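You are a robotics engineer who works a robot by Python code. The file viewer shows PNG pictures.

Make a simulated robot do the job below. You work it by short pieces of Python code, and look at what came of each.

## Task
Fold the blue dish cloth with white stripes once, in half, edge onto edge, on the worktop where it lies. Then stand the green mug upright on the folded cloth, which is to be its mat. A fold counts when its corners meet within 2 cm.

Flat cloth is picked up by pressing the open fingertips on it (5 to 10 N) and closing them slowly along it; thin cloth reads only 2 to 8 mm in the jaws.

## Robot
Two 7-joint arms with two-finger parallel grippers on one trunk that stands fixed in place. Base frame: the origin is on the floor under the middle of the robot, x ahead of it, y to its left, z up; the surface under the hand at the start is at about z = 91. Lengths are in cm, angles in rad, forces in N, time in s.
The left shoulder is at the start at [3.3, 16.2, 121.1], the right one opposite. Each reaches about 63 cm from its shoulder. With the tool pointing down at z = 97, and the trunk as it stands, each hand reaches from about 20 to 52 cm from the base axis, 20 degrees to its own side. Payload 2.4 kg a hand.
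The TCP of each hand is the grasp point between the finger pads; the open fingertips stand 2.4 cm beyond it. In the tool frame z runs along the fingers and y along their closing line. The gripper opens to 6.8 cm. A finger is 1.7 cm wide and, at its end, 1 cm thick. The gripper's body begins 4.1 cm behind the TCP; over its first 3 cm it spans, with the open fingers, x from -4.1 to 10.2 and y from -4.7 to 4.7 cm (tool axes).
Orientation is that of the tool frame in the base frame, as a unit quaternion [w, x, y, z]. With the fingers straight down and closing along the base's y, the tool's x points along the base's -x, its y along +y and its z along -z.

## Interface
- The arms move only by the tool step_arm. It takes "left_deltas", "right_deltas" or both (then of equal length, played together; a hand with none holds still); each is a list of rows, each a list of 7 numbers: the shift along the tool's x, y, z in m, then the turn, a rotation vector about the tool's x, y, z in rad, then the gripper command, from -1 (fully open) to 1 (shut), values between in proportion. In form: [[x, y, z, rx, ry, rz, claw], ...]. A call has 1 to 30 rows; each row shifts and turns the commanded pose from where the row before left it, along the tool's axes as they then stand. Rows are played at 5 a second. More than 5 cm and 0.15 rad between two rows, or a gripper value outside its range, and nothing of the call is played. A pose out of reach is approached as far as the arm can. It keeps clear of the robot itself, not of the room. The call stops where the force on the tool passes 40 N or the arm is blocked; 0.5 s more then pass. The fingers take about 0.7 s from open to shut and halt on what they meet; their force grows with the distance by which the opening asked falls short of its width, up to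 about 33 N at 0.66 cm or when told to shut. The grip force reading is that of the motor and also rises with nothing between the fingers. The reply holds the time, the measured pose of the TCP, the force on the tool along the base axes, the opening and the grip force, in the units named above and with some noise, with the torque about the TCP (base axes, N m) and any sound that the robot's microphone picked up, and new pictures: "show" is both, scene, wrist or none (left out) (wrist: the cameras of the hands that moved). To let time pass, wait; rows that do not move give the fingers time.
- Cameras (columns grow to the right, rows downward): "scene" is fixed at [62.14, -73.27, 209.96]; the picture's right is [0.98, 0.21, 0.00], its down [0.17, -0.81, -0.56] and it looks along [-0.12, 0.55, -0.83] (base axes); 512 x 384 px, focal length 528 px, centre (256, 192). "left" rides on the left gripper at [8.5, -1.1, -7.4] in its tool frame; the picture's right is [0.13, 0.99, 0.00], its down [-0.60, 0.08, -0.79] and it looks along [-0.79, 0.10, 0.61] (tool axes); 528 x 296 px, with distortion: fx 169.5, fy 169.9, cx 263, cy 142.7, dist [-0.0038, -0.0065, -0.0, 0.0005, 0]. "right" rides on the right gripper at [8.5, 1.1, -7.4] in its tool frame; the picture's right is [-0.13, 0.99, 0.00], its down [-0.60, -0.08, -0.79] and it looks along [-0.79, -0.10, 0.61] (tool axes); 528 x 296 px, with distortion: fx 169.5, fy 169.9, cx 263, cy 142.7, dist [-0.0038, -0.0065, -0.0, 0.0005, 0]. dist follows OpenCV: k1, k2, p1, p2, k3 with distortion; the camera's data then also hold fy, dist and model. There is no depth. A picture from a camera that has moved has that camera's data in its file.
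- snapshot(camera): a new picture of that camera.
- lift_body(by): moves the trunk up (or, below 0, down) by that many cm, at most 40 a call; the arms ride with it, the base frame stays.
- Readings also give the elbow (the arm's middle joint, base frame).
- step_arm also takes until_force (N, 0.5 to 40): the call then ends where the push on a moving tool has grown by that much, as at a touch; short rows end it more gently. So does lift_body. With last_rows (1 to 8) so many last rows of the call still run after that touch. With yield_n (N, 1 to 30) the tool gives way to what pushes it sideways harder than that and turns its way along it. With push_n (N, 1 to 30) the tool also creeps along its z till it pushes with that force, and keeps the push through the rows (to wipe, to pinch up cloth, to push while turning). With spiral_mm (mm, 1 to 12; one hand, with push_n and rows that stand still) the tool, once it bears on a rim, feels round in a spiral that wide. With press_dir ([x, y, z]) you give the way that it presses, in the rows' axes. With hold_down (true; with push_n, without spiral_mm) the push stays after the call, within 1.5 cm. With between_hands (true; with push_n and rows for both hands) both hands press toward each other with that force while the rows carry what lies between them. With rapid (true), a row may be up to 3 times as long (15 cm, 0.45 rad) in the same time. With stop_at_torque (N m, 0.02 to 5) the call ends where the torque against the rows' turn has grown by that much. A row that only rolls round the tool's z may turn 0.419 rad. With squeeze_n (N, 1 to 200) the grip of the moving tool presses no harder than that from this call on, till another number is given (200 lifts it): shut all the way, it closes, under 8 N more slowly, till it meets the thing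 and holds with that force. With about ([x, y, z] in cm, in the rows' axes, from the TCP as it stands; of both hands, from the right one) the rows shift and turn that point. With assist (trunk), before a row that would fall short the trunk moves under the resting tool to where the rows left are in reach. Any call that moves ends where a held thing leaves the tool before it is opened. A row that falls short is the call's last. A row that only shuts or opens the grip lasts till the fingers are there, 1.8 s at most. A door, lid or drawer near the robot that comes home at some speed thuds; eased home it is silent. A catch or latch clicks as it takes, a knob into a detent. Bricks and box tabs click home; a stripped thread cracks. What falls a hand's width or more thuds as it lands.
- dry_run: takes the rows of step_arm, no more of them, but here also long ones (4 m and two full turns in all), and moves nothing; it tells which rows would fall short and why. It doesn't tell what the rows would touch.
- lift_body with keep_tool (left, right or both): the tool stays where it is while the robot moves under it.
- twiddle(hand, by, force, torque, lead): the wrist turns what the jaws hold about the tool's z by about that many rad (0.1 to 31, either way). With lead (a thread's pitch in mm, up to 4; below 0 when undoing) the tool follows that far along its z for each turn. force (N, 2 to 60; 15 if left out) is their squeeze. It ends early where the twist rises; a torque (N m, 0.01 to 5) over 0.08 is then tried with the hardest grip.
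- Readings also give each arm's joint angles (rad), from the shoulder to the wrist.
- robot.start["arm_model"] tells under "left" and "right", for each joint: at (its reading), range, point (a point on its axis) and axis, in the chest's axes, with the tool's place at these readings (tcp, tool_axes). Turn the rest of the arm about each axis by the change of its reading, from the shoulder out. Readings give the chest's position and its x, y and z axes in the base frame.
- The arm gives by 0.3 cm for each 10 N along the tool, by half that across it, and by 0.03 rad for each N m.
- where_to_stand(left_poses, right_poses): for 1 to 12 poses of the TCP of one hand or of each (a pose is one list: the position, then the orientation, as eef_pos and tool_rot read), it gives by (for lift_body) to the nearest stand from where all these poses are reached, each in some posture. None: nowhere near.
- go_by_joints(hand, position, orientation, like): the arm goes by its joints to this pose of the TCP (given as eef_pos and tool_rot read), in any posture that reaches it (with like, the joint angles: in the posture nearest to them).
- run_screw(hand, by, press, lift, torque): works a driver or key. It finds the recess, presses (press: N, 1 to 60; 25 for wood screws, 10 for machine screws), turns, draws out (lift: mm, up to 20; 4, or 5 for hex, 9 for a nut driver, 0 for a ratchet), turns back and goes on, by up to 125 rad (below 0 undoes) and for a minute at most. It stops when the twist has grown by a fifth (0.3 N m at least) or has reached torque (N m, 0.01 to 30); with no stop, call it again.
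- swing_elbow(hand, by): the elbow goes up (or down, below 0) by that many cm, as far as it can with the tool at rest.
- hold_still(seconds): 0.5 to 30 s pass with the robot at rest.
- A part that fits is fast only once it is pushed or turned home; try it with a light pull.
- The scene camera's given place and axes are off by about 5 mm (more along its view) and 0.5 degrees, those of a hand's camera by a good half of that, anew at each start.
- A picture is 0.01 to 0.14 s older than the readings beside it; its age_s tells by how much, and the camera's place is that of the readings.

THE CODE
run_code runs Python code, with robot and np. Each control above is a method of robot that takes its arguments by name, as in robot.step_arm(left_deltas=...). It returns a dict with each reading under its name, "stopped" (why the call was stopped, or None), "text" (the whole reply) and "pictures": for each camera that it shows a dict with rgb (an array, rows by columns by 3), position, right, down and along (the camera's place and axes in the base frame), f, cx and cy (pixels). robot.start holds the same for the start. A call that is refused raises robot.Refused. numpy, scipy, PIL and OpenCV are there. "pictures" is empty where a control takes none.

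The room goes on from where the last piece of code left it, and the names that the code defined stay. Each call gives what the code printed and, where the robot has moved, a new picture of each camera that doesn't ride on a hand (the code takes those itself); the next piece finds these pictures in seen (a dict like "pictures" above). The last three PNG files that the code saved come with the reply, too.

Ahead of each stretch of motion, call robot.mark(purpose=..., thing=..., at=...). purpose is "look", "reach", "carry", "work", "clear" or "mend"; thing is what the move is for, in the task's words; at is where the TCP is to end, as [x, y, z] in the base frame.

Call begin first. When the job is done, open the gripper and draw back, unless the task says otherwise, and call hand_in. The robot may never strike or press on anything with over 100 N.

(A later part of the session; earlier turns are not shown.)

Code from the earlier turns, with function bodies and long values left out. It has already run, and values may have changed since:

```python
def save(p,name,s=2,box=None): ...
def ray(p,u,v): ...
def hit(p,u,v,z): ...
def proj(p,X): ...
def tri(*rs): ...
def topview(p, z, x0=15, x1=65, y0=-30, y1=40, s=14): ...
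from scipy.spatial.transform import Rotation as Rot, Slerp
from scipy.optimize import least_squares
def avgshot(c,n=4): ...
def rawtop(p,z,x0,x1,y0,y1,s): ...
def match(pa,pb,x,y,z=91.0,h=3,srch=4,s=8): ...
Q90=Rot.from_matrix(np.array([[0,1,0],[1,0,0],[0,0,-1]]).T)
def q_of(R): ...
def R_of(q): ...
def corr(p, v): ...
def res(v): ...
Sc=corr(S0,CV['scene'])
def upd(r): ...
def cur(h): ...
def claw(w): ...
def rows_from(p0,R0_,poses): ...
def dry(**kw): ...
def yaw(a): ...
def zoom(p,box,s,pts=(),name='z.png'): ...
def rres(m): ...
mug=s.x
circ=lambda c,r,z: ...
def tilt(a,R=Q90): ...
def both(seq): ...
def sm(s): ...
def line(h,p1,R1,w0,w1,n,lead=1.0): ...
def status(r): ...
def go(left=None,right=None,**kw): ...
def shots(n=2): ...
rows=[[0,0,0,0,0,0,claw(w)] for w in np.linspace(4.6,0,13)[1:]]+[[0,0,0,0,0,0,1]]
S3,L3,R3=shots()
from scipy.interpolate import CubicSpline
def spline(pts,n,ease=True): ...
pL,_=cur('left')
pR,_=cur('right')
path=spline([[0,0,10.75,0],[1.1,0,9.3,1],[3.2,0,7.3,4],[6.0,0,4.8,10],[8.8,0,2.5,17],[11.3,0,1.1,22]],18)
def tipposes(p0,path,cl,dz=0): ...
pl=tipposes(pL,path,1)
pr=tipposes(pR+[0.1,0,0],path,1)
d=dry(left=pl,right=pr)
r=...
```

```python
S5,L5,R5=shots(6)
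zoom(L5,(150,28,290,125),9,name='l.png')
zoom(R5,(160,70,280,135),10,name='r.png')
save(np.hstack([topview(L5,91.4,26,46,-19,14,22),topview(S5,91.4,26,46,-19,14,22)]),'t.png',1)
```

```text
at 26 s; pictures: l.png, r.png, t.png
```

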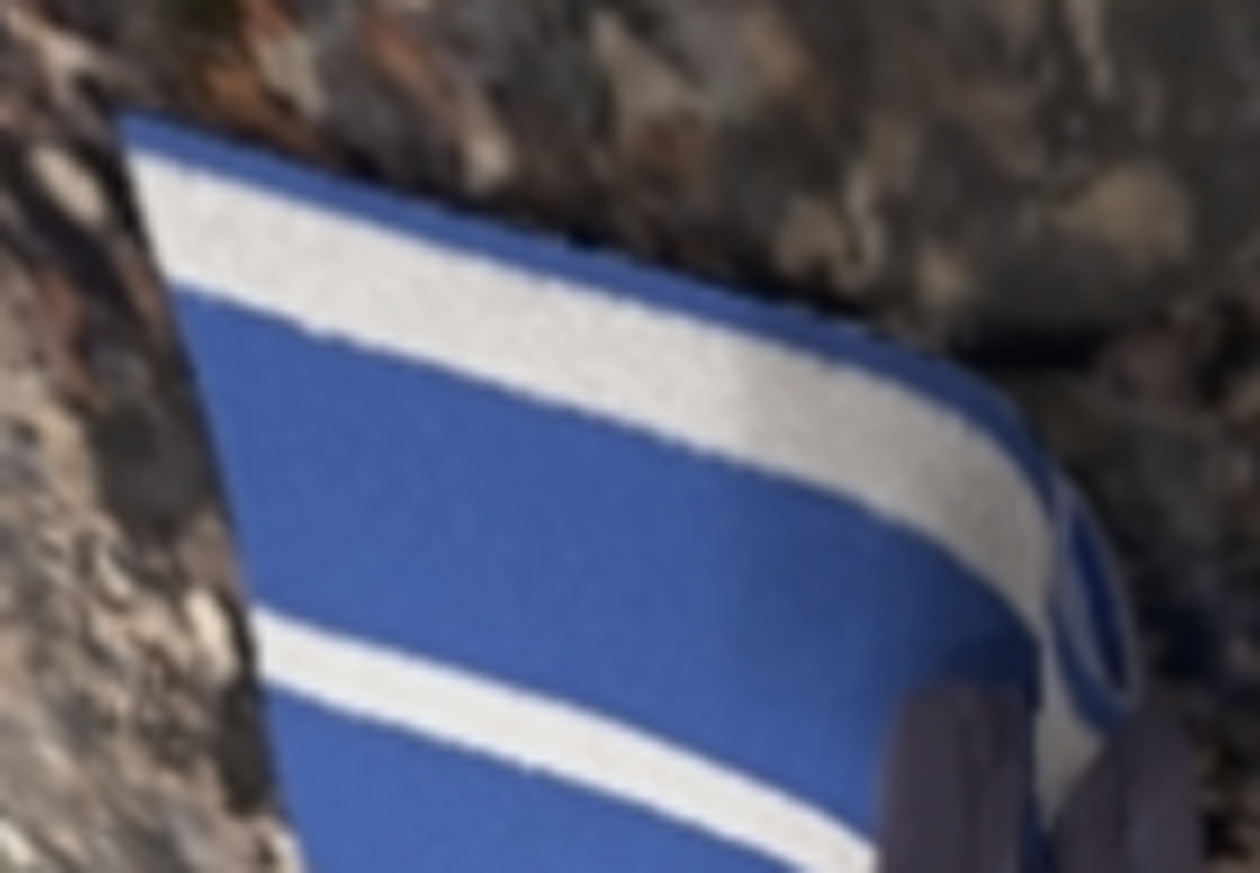

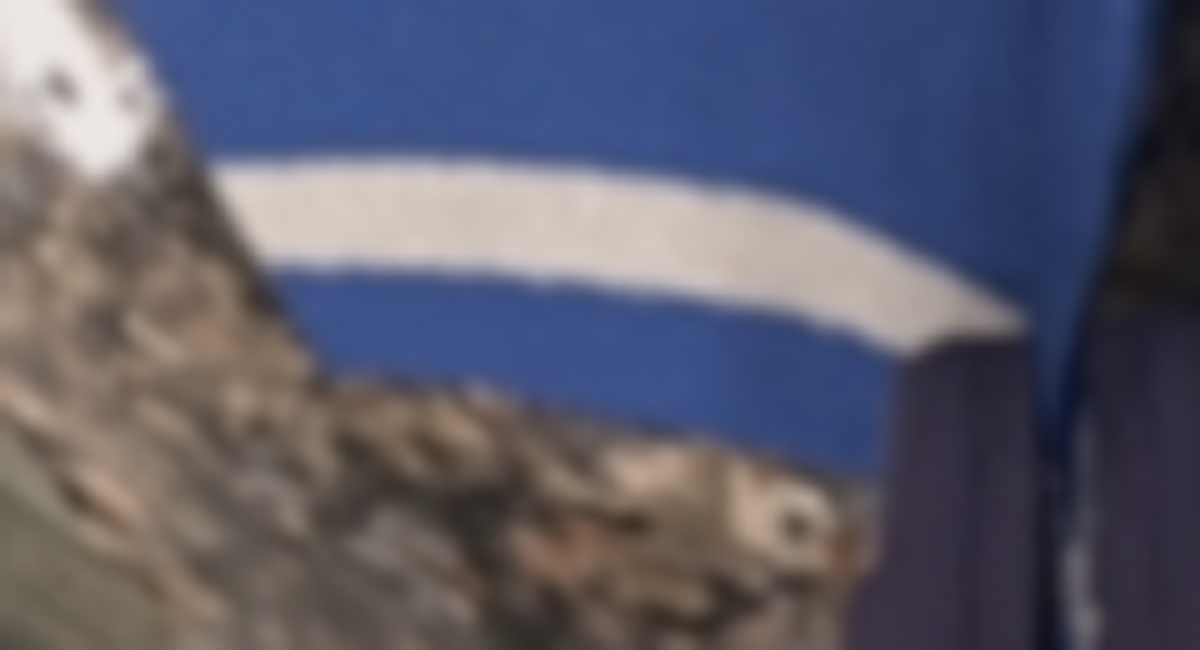

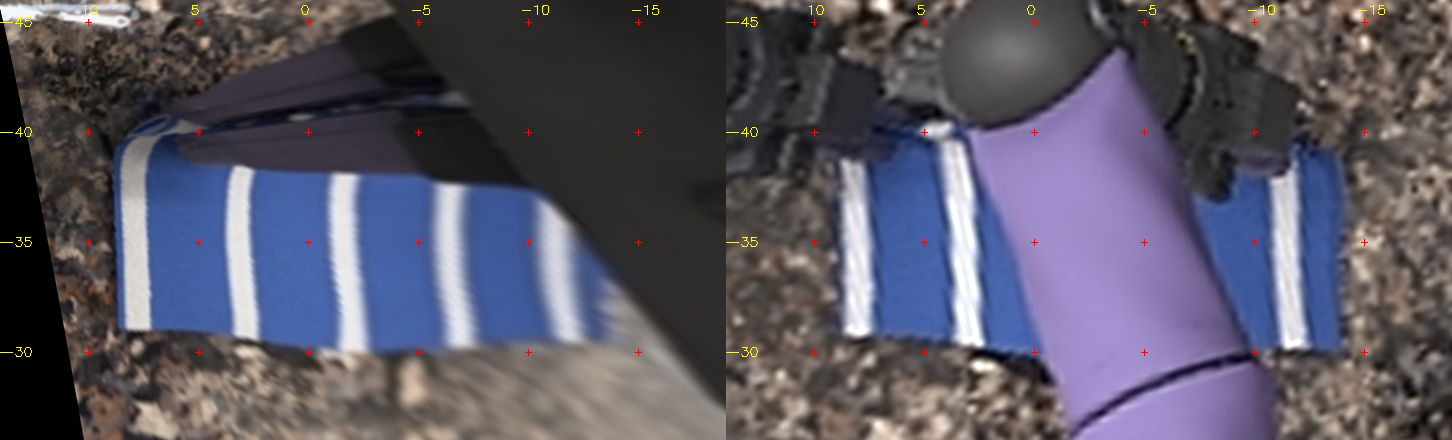

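```python
def tip(h): p,R=cur(h); return p+R.apply([0,0,2.4])
tl,tr=tip('left'),tip('right');print(tl,tr)
path=np.array([[0.35,0,1.25,20.5],[1.0,0,1.45,17.5],[1.9,0,1.6,14],[2.9,0,1.9,10.5],[3.7,0,2.7,7],[4.1,0,4.2,4],[4.0,0,6.0,1.5],[3.6,0,7.2,0]])
cl=[claw(2.4)]*4+[claw(3.6)]*4
pl=tipposes(tl,path,cl);pr=tipposes(tr+[0.3,0,0],path,cl)
pl=[(*cur('left'),claw(1.5))]+pl;pr=[(*cur('right'),claw(1.5))]+pr
d=dry(left=pl,right=pr);print(d,pl[-1][0])
if d.startswith('every'):
    robot.mark(purpose='clear',thing='blue dish cloth with white stripes',at=list(map(float,pl[-1][0])))
    r=go(pl,pr)
    S6,L6,R6=shots(4)
    save(L6,'l.png',2.5);save(R6,'r.png',2.5);save(S6,'s.png',6,(140,110,300,270))
```

```text
[40.06  6.13 92.2 ] [ 39.31 -11.75  92.31]
every row is in reach [ 43.66   6.13 100.8 ]
stopped None t 29.0
left [43.32, 6.16, 100.97] [-0.001, 0.707, 0.707, -0.001] F [0.9, -0.4, -0.4] T [-0.01, 0.04, -0.01] w 3.62 g 0.0 elb [26.82, 21.2, 118.36]
right [43.26, -11.87, 100.64] [-0.001, 0.708, 0.706, 0.003] F [0.9, -1.0, -0.1] T [0.01, 0.04, 0.0] w 3.53 g 0.1 elb [25.44, -25.71, 120.92]
at 29 s; pictures: scene, l.png, r.png, s.png
```

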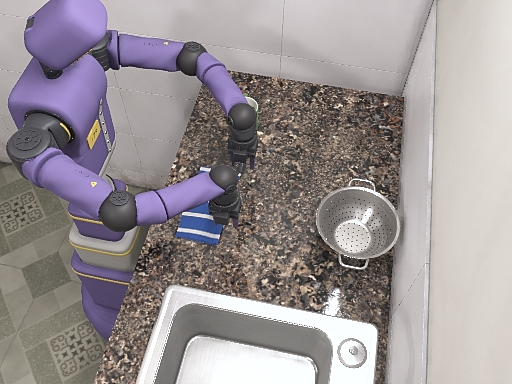

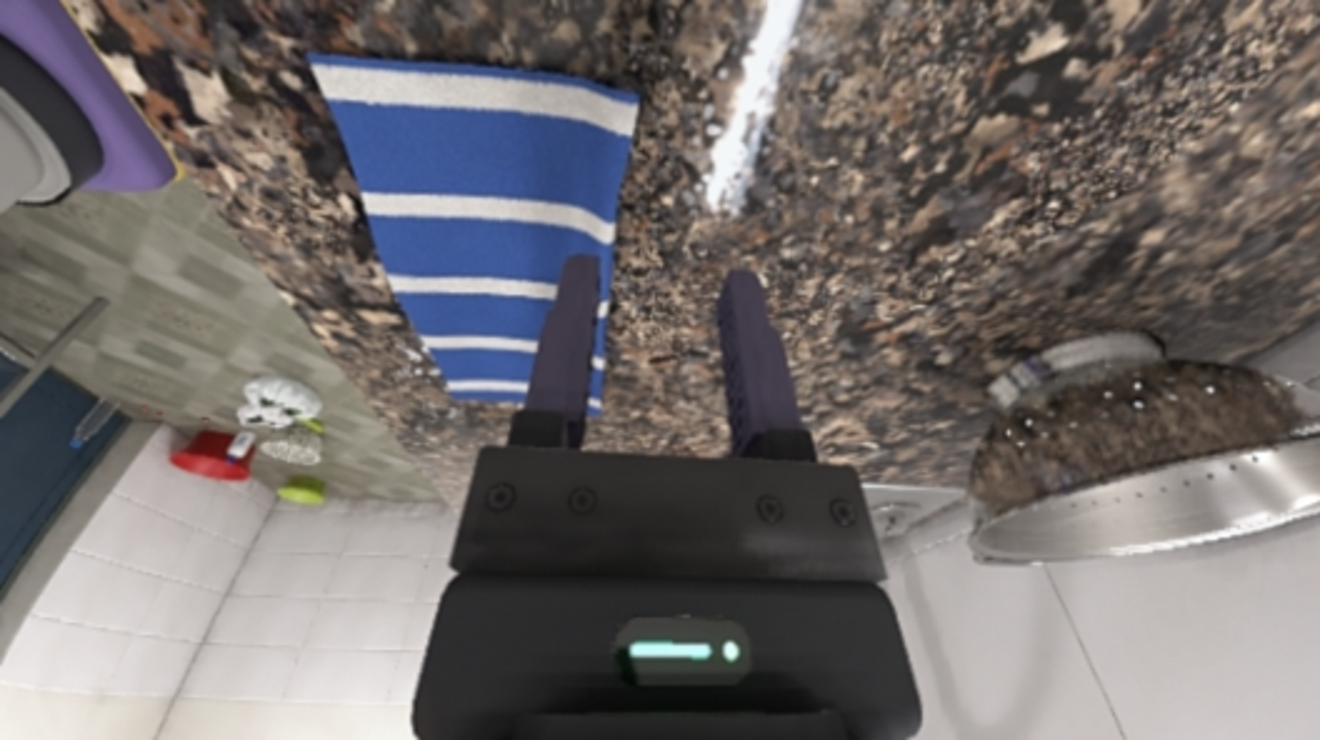

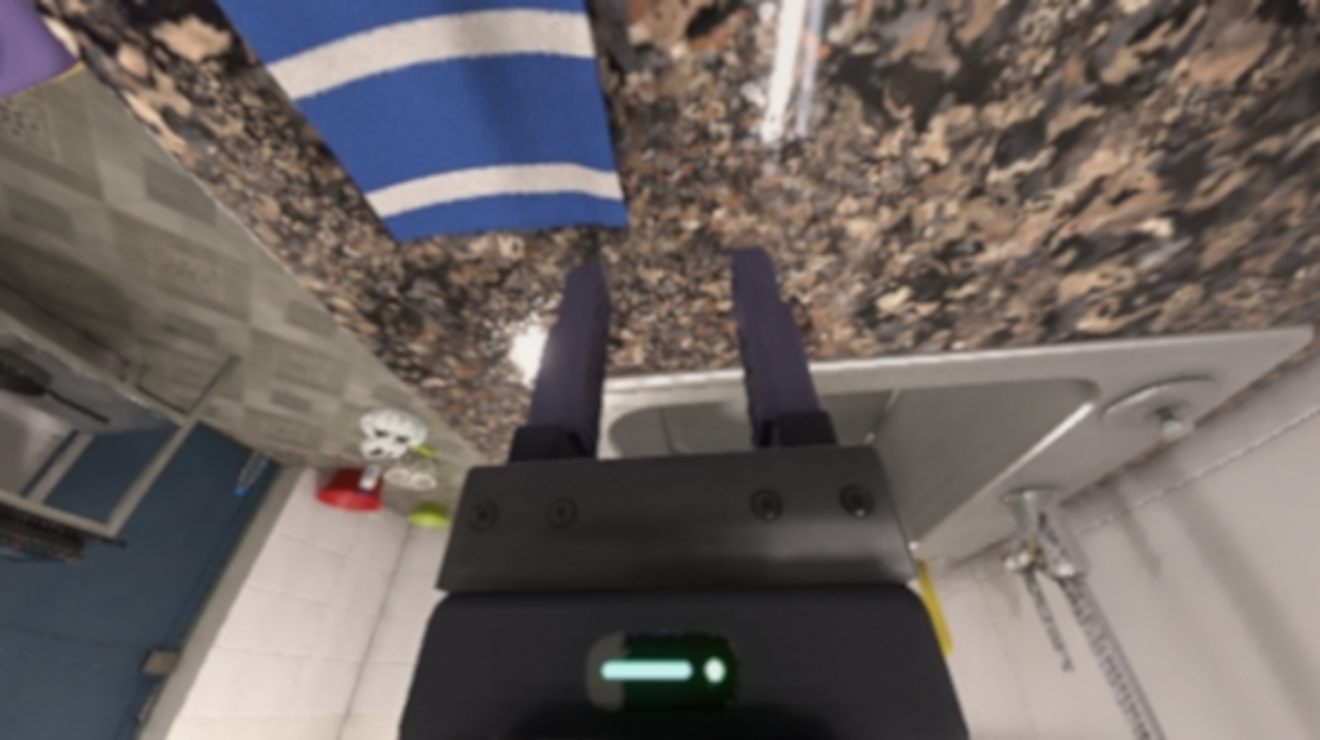

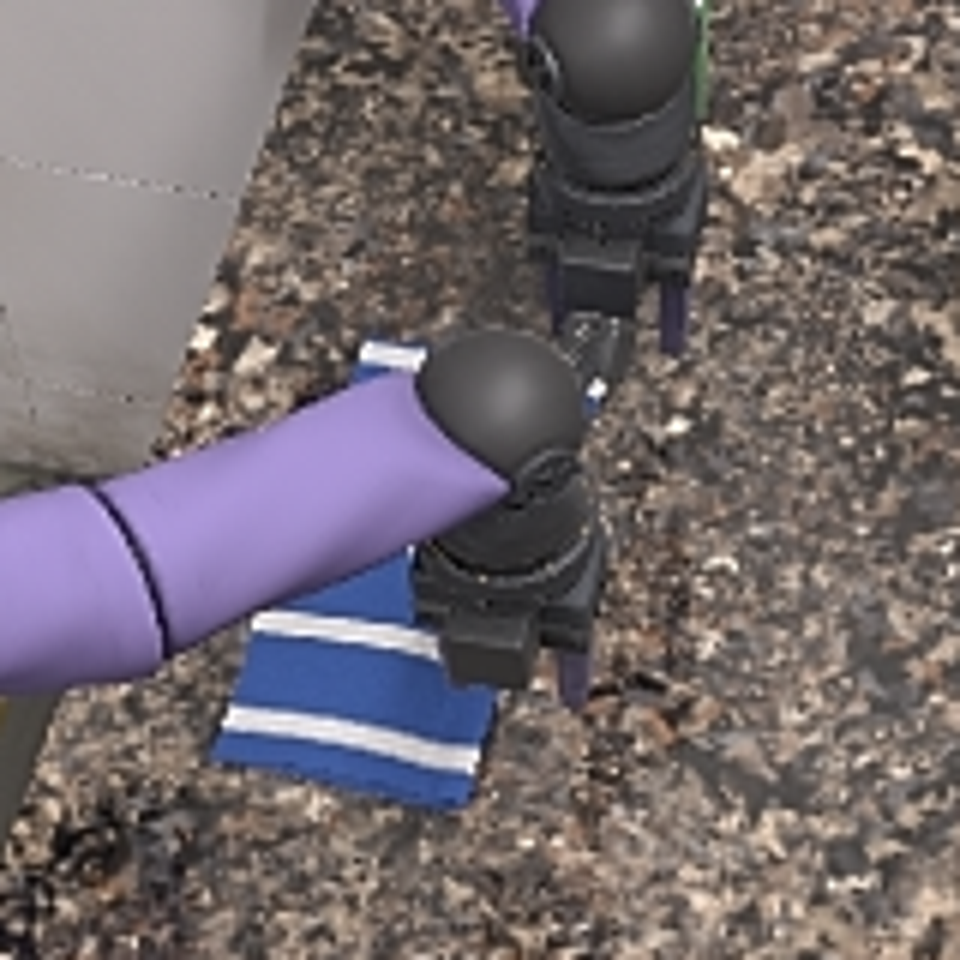

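```python
for nm,p,pts in(('L',L6,[(308,54),(640,93),(450,399),(601,415)]),('R',R6,[(401,242),(629,227)])):
    print(nm,[hit(p,u/2.5,v/2.5,91.45)[:2] for u,v in pts])
print('S',[hit(S6,140+u/6,110+v/6,91.45)[:2] for u,v in[(365,340),(213,762),(467,810)]])
save(np.hstack([topview(L6,91.45,26,46,-19,14,22),topview(R6,91.45,26,46,-19,-3,22)]),'t.png',1)
zoom(L6,(115,10,270,70),9,name='l.png')
```

```text
L [array([31.06,  8.5 ]), array([42.51,  8.59]), array([ 30.06, -14.12]), array([ 41.47, -15.07])]
R [array([ 30.26, -14.  ]), array([ 41.15, -14.59])]
S [array([30.78,  8.62]), array([ 30.23, -14.06]), array([ 41.28, -14.06])]
at 29 s; pictures: t.png, l.png
```

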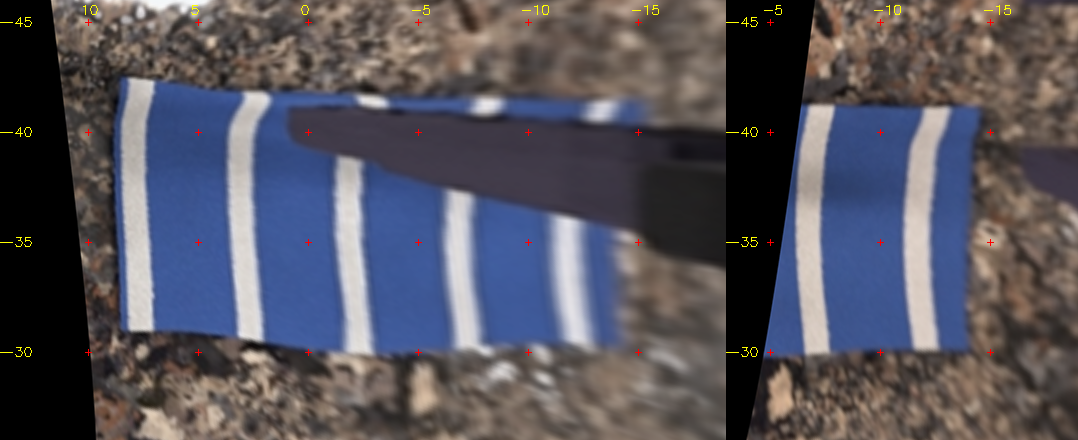

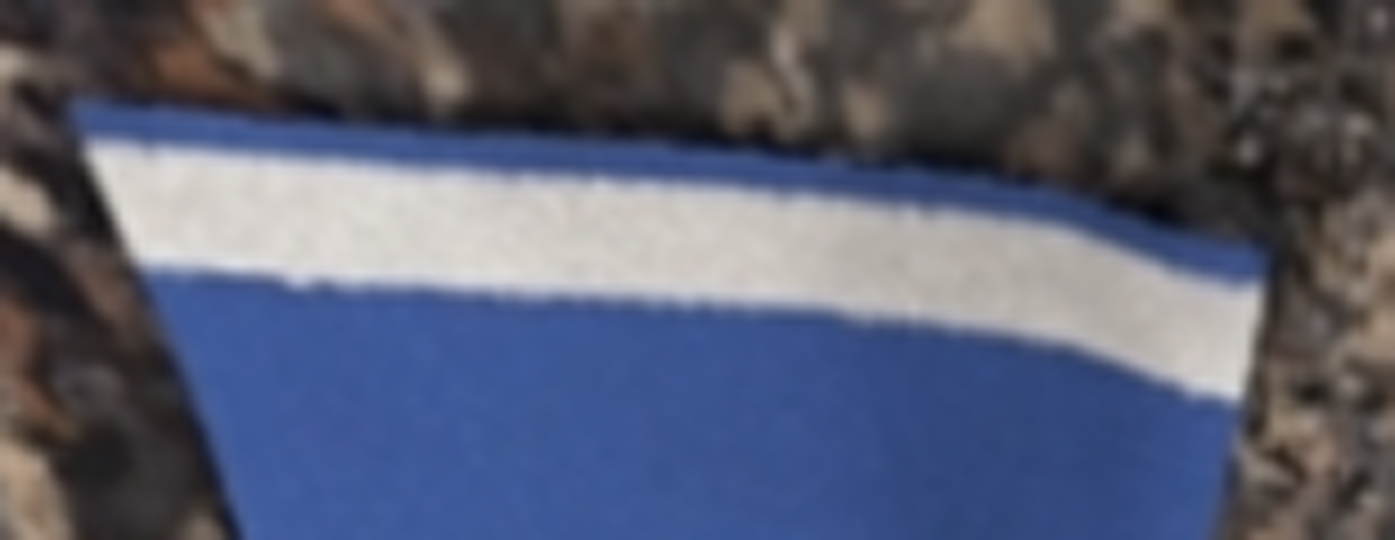

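```python
print('side wall',hit(Sc,260,76,91.2),hit(Sc,400,96,91.2))
pL,_=cur('left');pR,_=cur('right')
gx,gy=mug[0]+mug[3],mug[1]
n=13
pl=[(p,Q90,claw(3.6)) for p in spline([pL,[43.4,12,104.0],[gx,19,105.4],[gx,gy,104.6]],n)]
pr=[(p,Q90,claw(3.6) if i<2 else -1) for i,p in enumerate(spline([pR,[37.5,-19,104.5],[30,-26,106]],n))]
d=dry(left=pl,right=pr);print(d)
if d.startswith('every'):
    robot.mark(purpose='reach',thing='green mug',at=[float(gx),float(gy),99.6])
    r=go(pl,pr)
    S7,L7,R7=shots(4)
    pts=[(circ(mug,mug[3],mug[2]),(255,0,0))]
    zoom(L7,(100,0,400,200),4,pts,'l.png');save(S7,'s.png',6,(140,110,300,270))
    save(topview(L7,mug[2],32,48,15,33,45),'t.png',1)
```

```text
side wall [39.74 46.75 91.2 ] [83.36 47.31 91.2 ]
every row is in reach
stopped None t 32.8
left [43.64, 24.41, 104.58] [-0.001, 0.707, 0.707, -0.001] F [-0.1, -0.7, 0.0] T [-0.02, 0.01, -0.02] w 3.62 g 0.1 elb [21.74, 31.48, 120.6]
right [29.98, -25.92, 106.24] [0.001, 0.705, 0.709, -0.001] F [0.5, -0.4, -0.3] T [-0.01, -0.04, 0.0] w 6.81 g 0.1 elb [11.27, -39.04, 122.67]
at 33 s; pictures: scene, l.png, s.png, t.png
```

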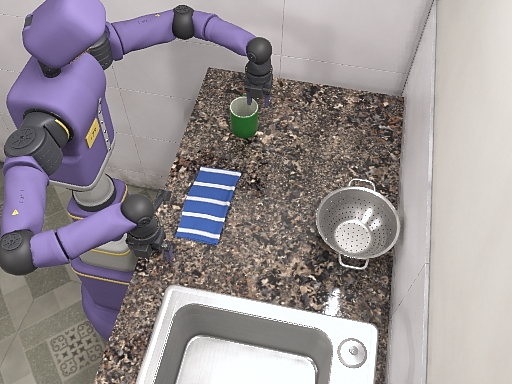

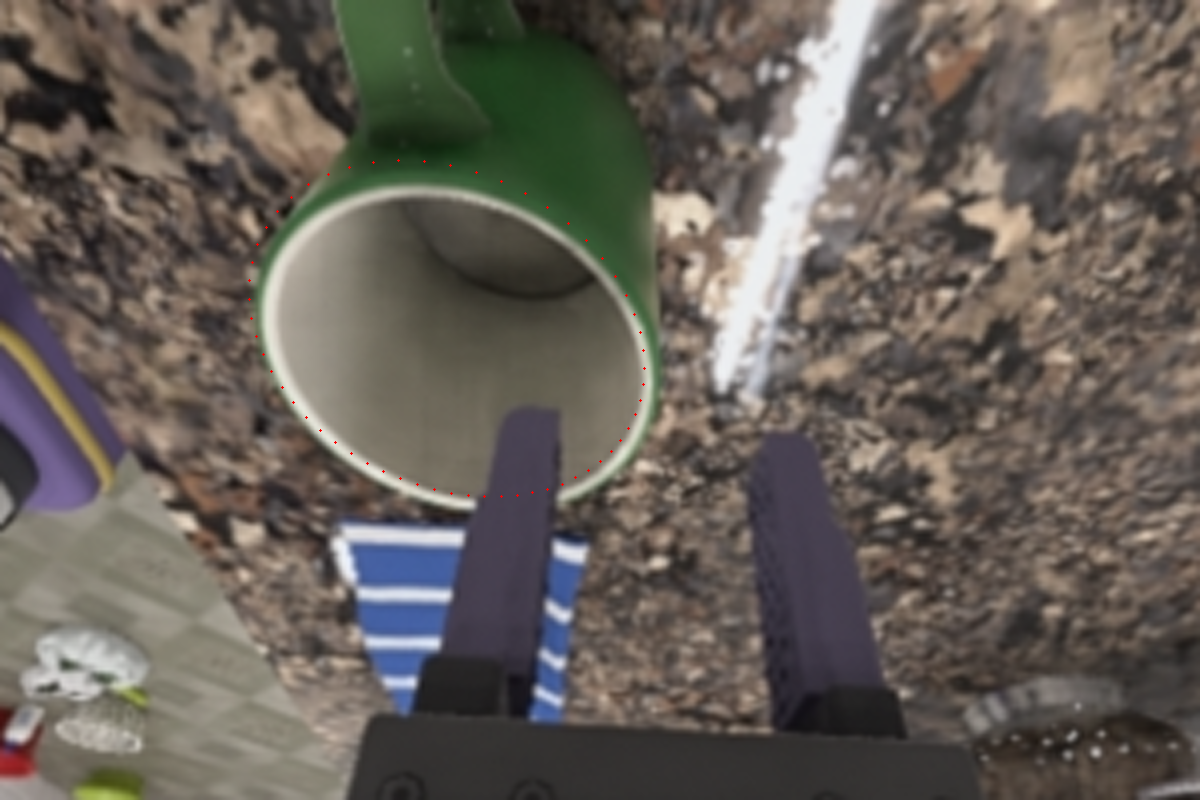

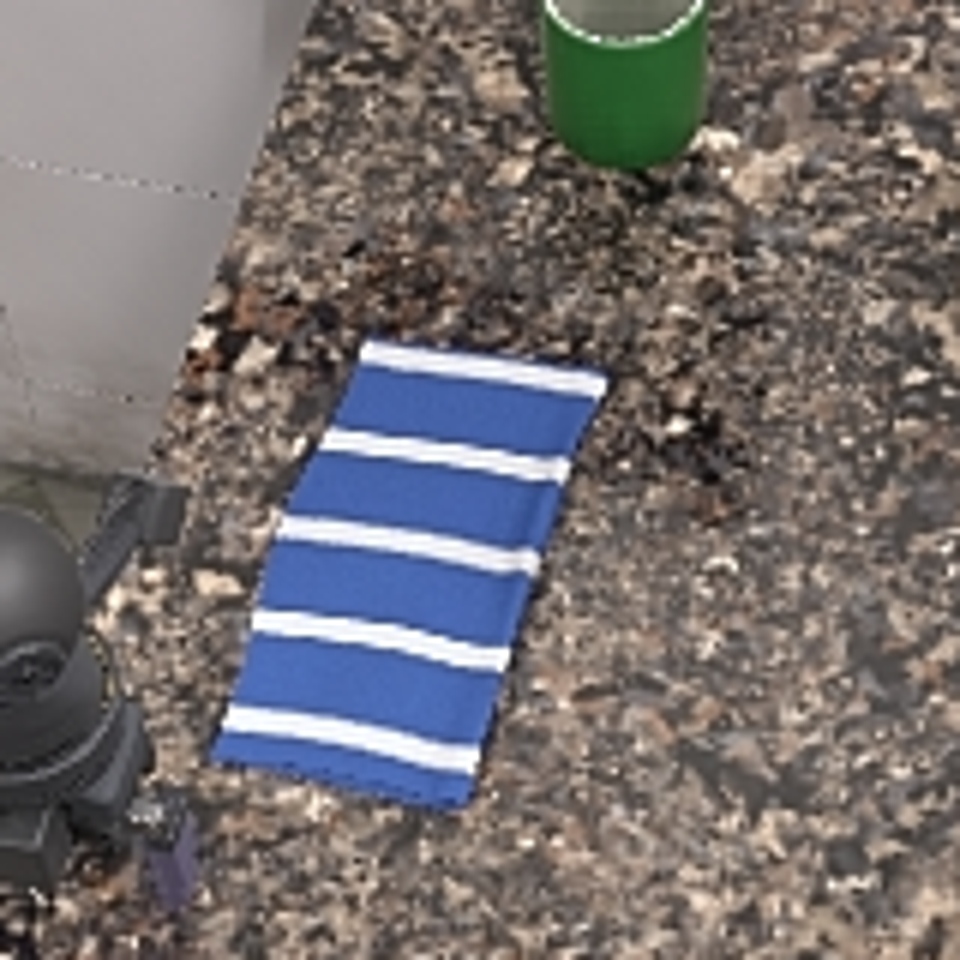

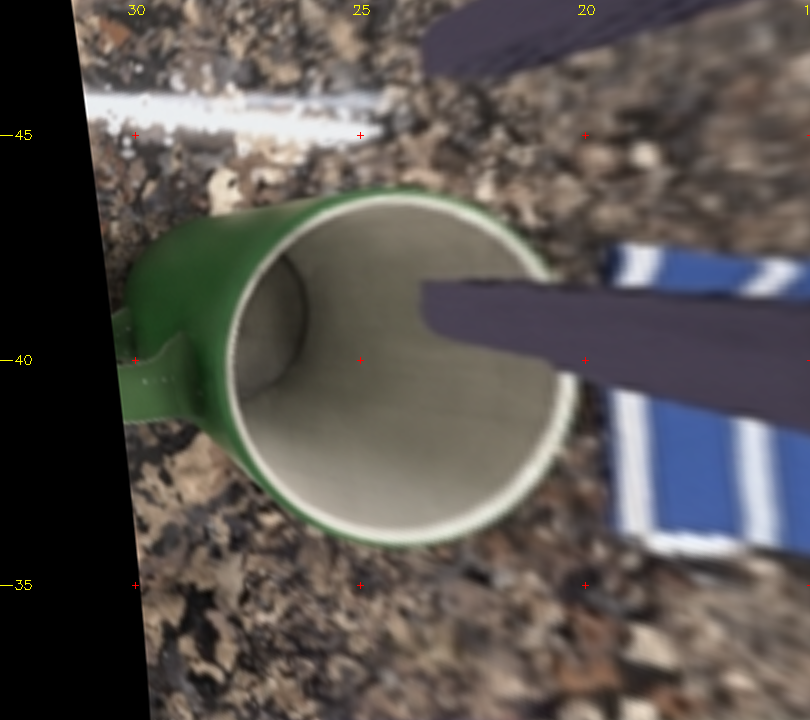

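```python
robot.mark(purpose='reach',thing='green mug',at=[43.45,24.3,99.7])
pL,_=cur('left')
pl=[(pL+(np.array([43.48,24.3,99.7])-pL)*sm(i/6),Q90,claw(3.6)) for i in range(1,7)]
r=go(pl,until_force=6)
if r['stopped'] is None:
    r=upd(robot.step_arm(left_deltas=[[0,0,0,0,0,0,claw(1.2)],[0,0,0,0,0,0,1]]));status(r)
S8,L8,R8=shots(2)
save(L8,'l.png',2.5)
```

```text
stopped None t 35.2
left [43.33, 24.34, 99.76] [0.0, 0.708, 0.706, 0.003] F [1.3, 0.1, 0.6] T [0.0, 0.0, 0.0] w 3.62 g 0.1 elb [22.04, 31.22, 118.57]
right [29.96, -25.92, 106.22] [0.001, 0.705, 0.709, -0.001] F [0.3, -1.0, -0.1] T [0.0, -0.01, 0.0] w 6.81 g 0.0 elb [11.6, -38.9, 122.8]
stopped None t 36.4
left [43.42, 24.34, 99.81] [-0.003, 0.707, 0.707, -0.001] F [-1.0, -0.7, 0.8] T [-0.06, 0.2, 0.01] w 0.57 g 32.7 elb [21.74, 31.29, 118.59]
right [29.96, -25.94, 106.21] [0.001, 0.705, 0.709, -0.001] F [-0.3, 0.0, 0.1] T [0.02, 0.01, -0.02] w 6.81 g 0.1 elb [11.23, -38.82, 122.49]
at 36 s; pictures: scene, l.png
```

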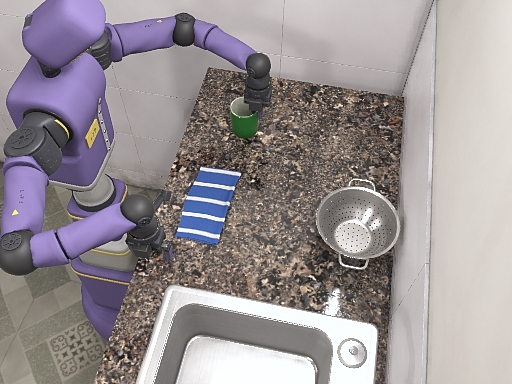

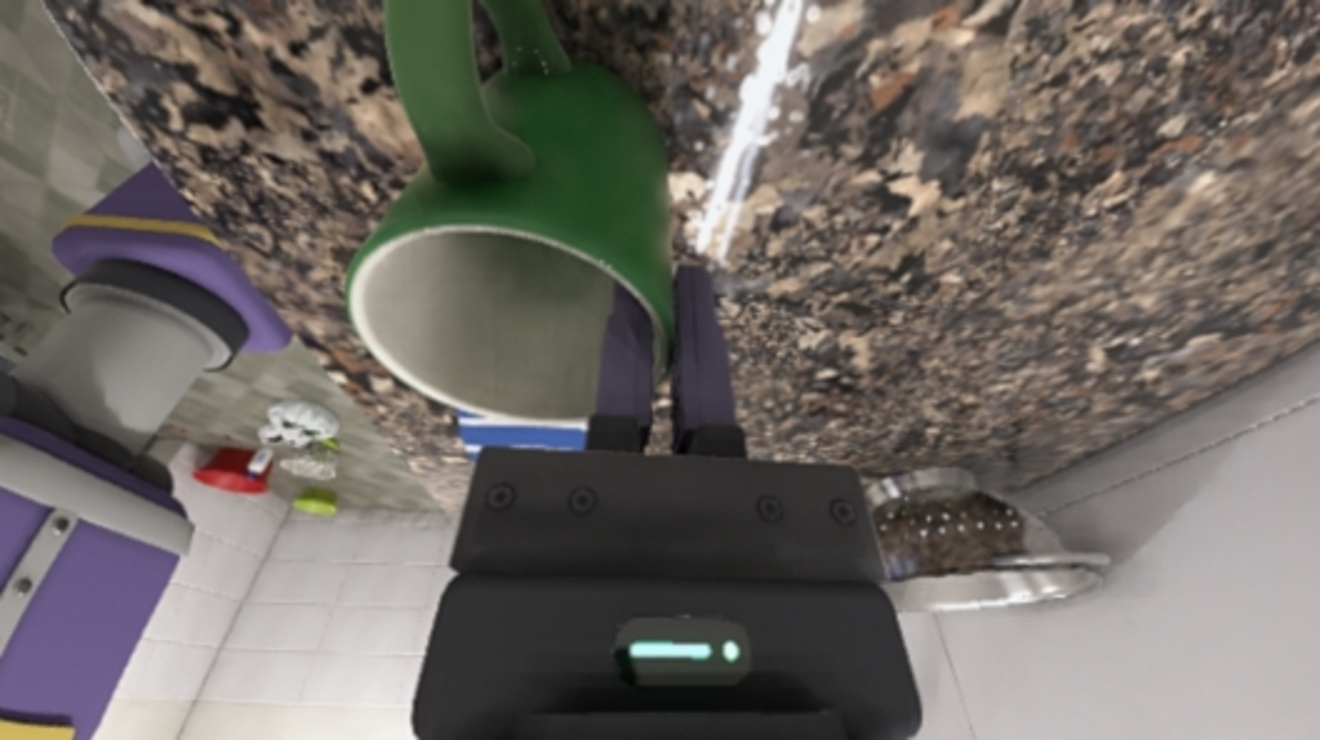

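```python
pL,_=cur('left')
tx,ty=39.15,-2.7
pl=[(p,Q90,1) for p in spline([pL,[43.3,23.4,102.2],[42.6,19,104.0],[41.2,10.5,104.3],[39.7,1.5,103.6],[tx,ty,101.7]],19)]
d=dry(left=pl);print(d)
if d.startswith('every'):
    robot.mark(purpose='carry',thing='green mug',at=[tx,ty,100.0])
    r=go(pl)
    S9,L9,R9=shots(3)
    save(L9,'l.png',2.5);save(S9,'s.png',6,(140,110,300,270))
```

```text
every row is in reach
stopped stopped in row 12 (left hand): the held thing left the tool; the commanded pose is now the measured one t 39.2
left [41.08, 9.82, 104.21] [0.004, 0.708, 0.706, 0.004] F [0.1, 0.1, -0.2] T [0.02, -0.03, 0.02] w 0.0 g 24.3 elb [25.18, 26.08, 119.69]
right [29.96, -25.89, 106.24] [0.002, 0.705, 0.709, -0.001] F [-0.5, 0.4, -0.5] T [0.0, -0.01, 0.01] w 6.81 g 0.0 elb [11.04, -38.68, 122.65]
at 39 s; pictures: scene, l.png, s.png
```

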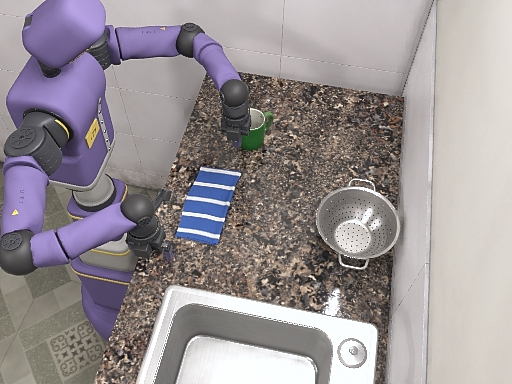

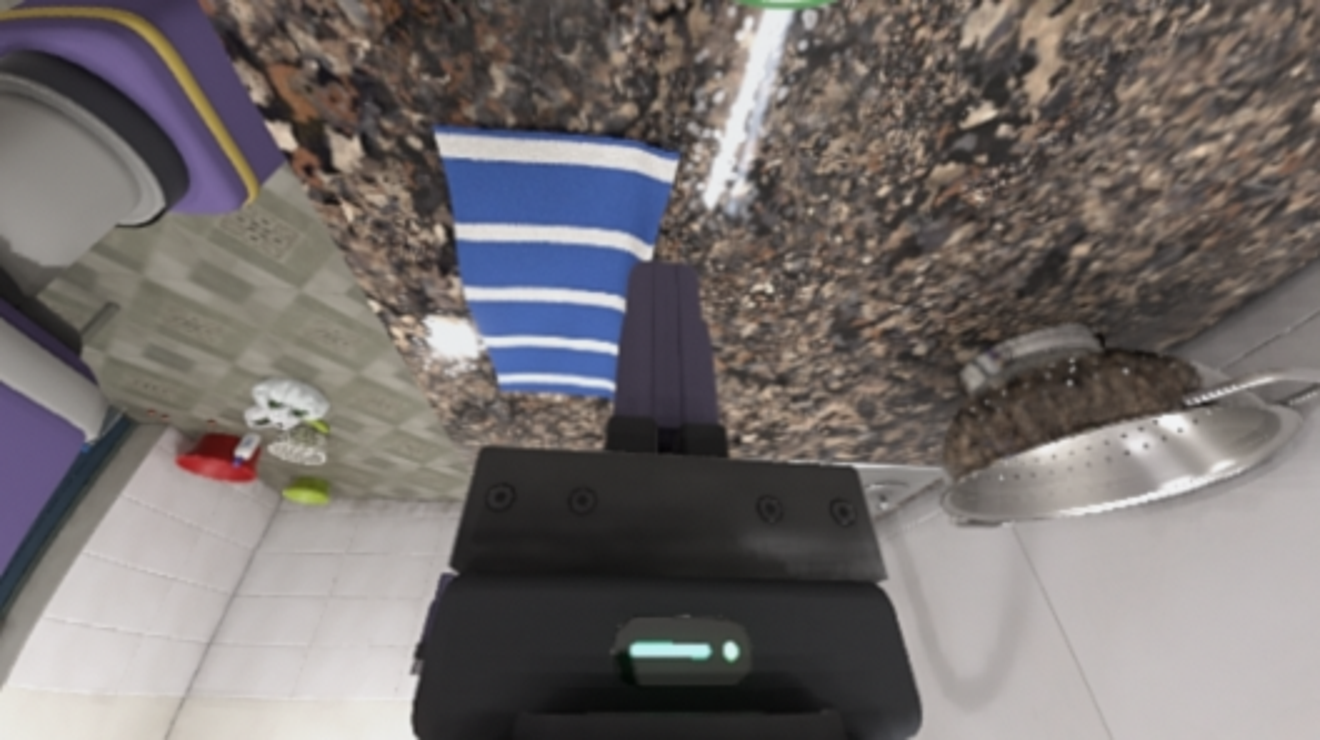

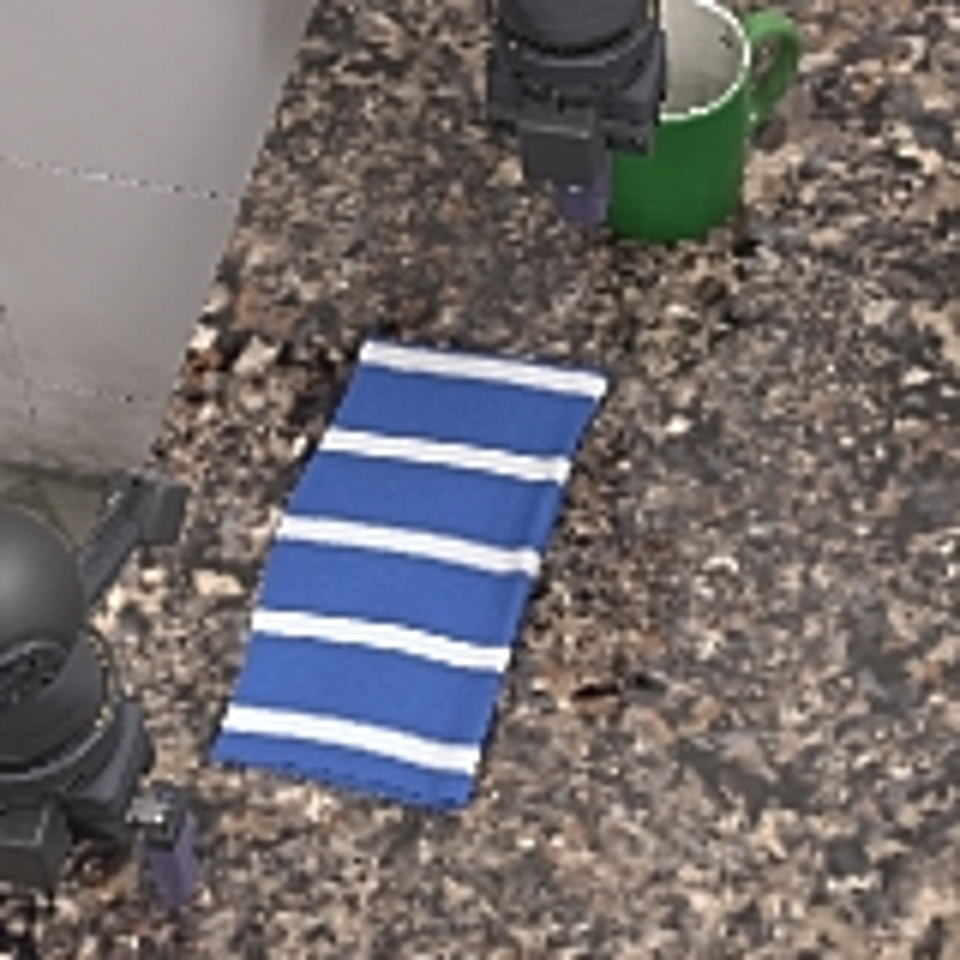

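```python
print(r['text'])
S9,L9,R9=shots(6)
zoom(S9,(215,90,290,160),13,name='s.png')
pts=[(circ([39.85,24.1],3.8,mug[2]),(255,0,0)),(circ([39.85,24.1],3.8,91.2),(255,255,0))]
zoom(L8,(120,0,330,190),5,pts,'l.png')
print([np.round(p,1) for p,_,_ in pl])
```

```text
clock: 39.2
left_eef_pos: [41.08, 9.82, 104.21]
left_tool_rot: [0.004, 0.708, 0.706, 0.004]
left_contact_force: [0.1, 0.1, -0.2]
left_ft_torque: [0.02, -0.03, 0.02]
left_gripper_width: 0.0
left_grip_force: 24.3
left_joint angles: [1.525, 0.529, -1.452, 1.477, 1.468, -1.623, -0.632]
left_elbow: [25.18, 26.08, 119.69]
right_eef_pos: [29.96, -25.89, 106.24]
right_tool_rot: [0.002, 0.705, 0.709, -0.001]
right_contact_force: [-0.5, 0.4, -0.5]
right_ft_torque: [0.0, -0.01, 0.01]
right_gripper_width: 6.81
right_grip_force: 0.0
right_joint angles: [1.798, 1.332, -1.716, 2.077, -1.527, 1.573, -0.834]
right_elbow: [11.04, -38.68, 122.65]
left joints allow a turn about the tool's z of: [2.269, -3.665]
trunk travel left (down, up): [-43.1, 41.9]
chest position: [1.77, -0.03, 121.8]
chest axes: [[0.9984, 0.0001, -0.0557], [0.0, 1.0, 0.0003], [0.0557, -0.0002, 0.9984]]
stopped in row 12 (left hand): the held thing left the tool; the commanded pose is now the measured one
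[array([ 43.4,  24.3, 100.1]), array([ 43.4,  24.1, 100.7]), array([ 43.3,  23.7, 101.7]), array([ 43.2,  22.9, 102.8]), array([ 43. ,  21.4, 103.5]), array([ 42.7,  19.4, 104. ]), array([ 42.3,  17.2, 104.2]), array([ 41.9,  14.9, 104.3]), array([ 41.6,  12.7, 104.3]), array([ 41.2,  10.4, 104.3]), array([ 40.8,   8.1, 104.3]), array([ 40.4,   5.9, 104.3]), array([ 40.1,   3.8, 104.1]), array([ 39.8,   1.9, 103.7]), array([ 39.5,   0.4, 103.2]), array([ 39.4,  -0.9, 102.6]), array([ 39.3,  -1.9, 102.1]), array([ 39.2,  -2.5, 101.8]), array([ 39.2,  -2.7, 101.7])]
at 39 s; pictures: s.png, l.png
```

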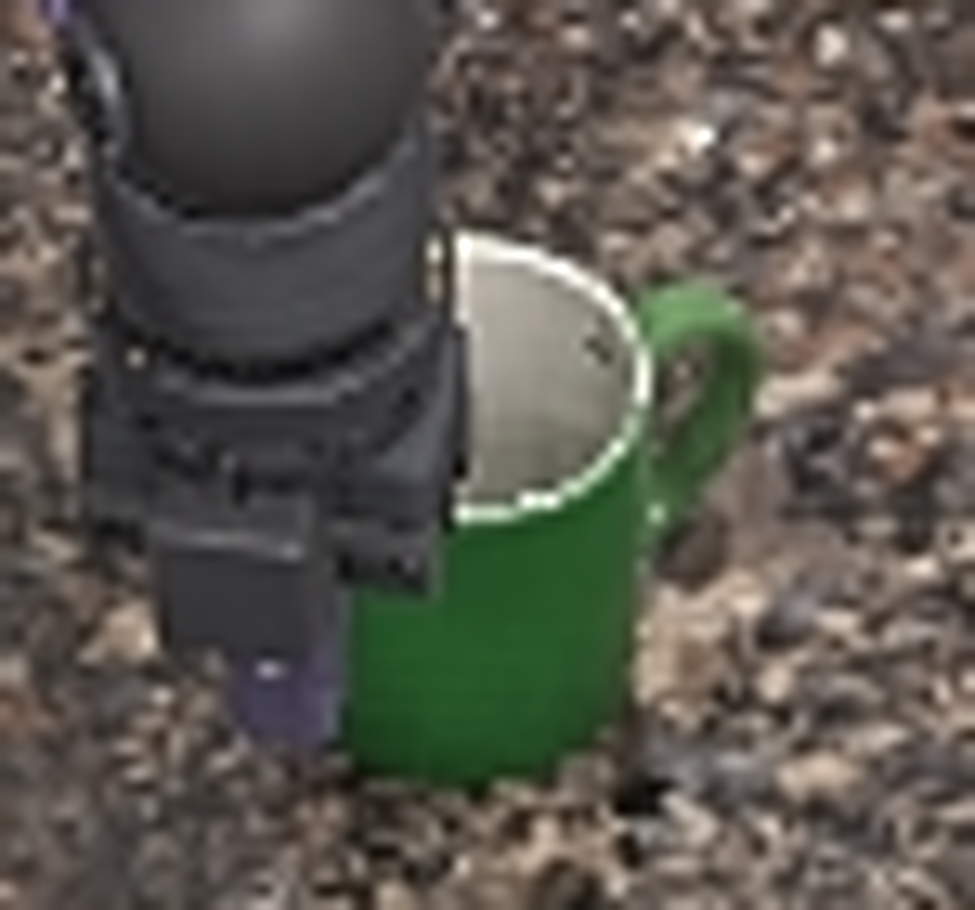

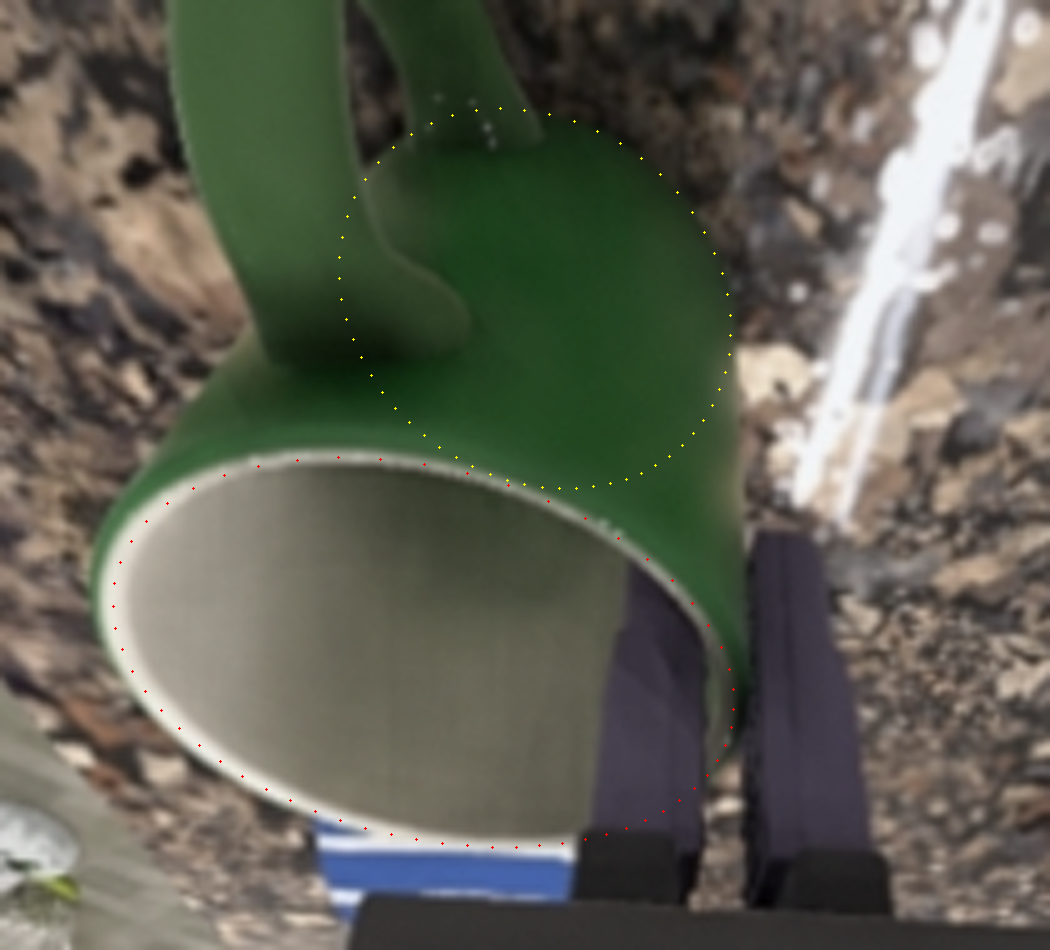

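```python
rim2=[(215+x/13,90+y/13) for x,y in[(465,240),(560,262),(620,315),(642,375),(605,462),(540,502),(470,515)]]
s=least_squares(lambda m:[np.linalg.norm(hit(S9,*u,mug[2])[:2]-m)-mug[3] for u in rim2],[42,20]);m2=s.x;print(m2,s.fun)
for z in(99.9,99,98):
    H=hit(S9,215+700/13,90+305/13,z) if z>99.5 else hit(S9,215+740/13,90+350/13,z)
    d=H[:2]-m2;print(z,H,np.linalg.norm(d),np.degrees(np.arctan2(d[1],d[0])))
pts=[(circ(m2,mug[3],mug[2]),(255,0,0)),(circ(m2,3.7,91.2),(255,255,0))]
for az,col in((30,(0,255,255)),(45,(255,0,255)),(60,(0,0,255))):
    e=np.array([np.cos(np.radians(az)),np.sin(np.radians(az))])
    pts.append((np.array([[*(m2+e*(4+3.2*np.cos(t))),96.6+3.0*np.sin(t)] for t in np.linspace(-1.5,1.5,30)]),col))
zoom(S9,(215,90,290,160),13,pts,name='s.png')
zoom(L9,(260,0,380,40),8,pts,name='l.png')
```

```text
[42.26 20.61] [-0.01  0.01 -0.03  0.01  0.02  0.   -0.03]
99.9 [46.7  24.27 99.9 ] 5.755252548145811 39.4928092023013
99 [47.64 23.99 99.  ] 6.36200073452431 32.13055695359412
98 [47.51 24.87 98.  ] 6.761944426277268 39.037518908332544
at 39 s; pictures: s.png, l.png
```

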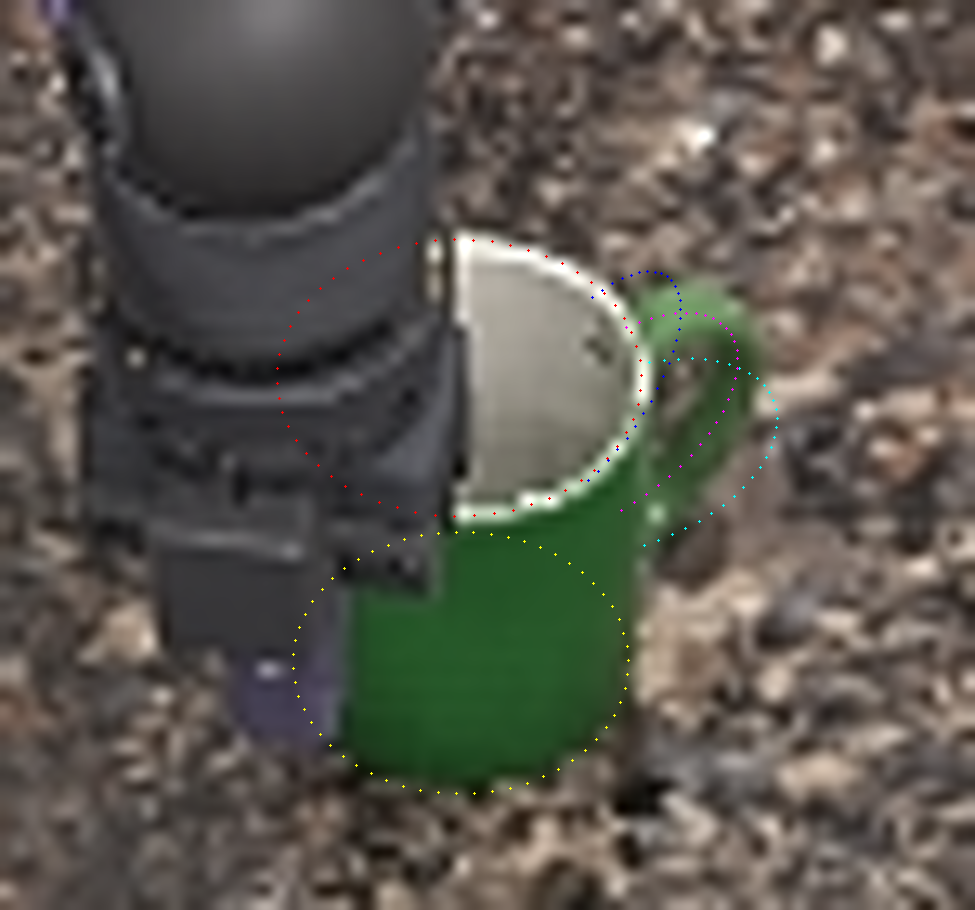

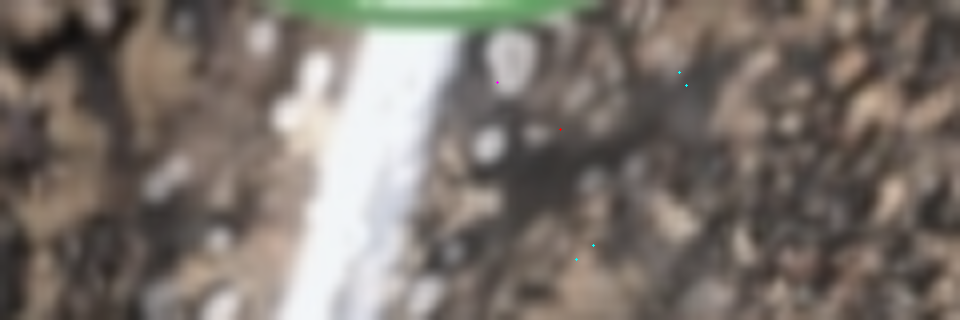

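```python
az=42; Rg=Rot.from_euler('z',az,degrees=True)*Q90
e=np.array([np.cos(np.radians(az)),np.sin(np.radians(az))])
g=np.array([42.26,20.45])-3.8*e
pL,Ra=cur('left');sl=Slerp([0,1],Rot.concatenate([Ra,Rg]));n=8
pl=[(pL+(np.array([*g,104.3])-pL)*sm(i/n)+[0,0,0.5*np.sin(np.pi*i/n)],sl([sm(i/n)])[0],claw(3.4)) for i in range(1,n+1)]
d=dry(left=pl);print(d,g)
if d.startswith('every'):
    robot.mark(purpose='mend',thing='green mug',at=[float(g[0]),float(g[1]),98.4])
    r=go(pl)
    S10,L10,R10=shots(4)
    save(L10,'l.png',2.5)
    save(topview(L10,mug[2],34,52,12,30,45),'t.png',1)
```

```text
every row is in reach [39.44 17.91]
stopped None t 41.0
left [39.42, 17.83, 104.35] [0.0, 0.405, 0.914, 0.002] F [-0.2, 0.7, 0.6] T [-0.02, 0.01, -0.03] w 3.38 g 0.1 elb [21.6, 31.85, 119.5]
right [29.96, -25.94, 106.22] [0.001, 0.705, 0.709, -0.001] F [-0.4, 0.0, -1.0] T [0.02, 0.0, -0.02] w 6.81 g 0.0 elb [11.04, -38.68, 122.65]
at 41 s; pictures: scene, l.png, t.png
```

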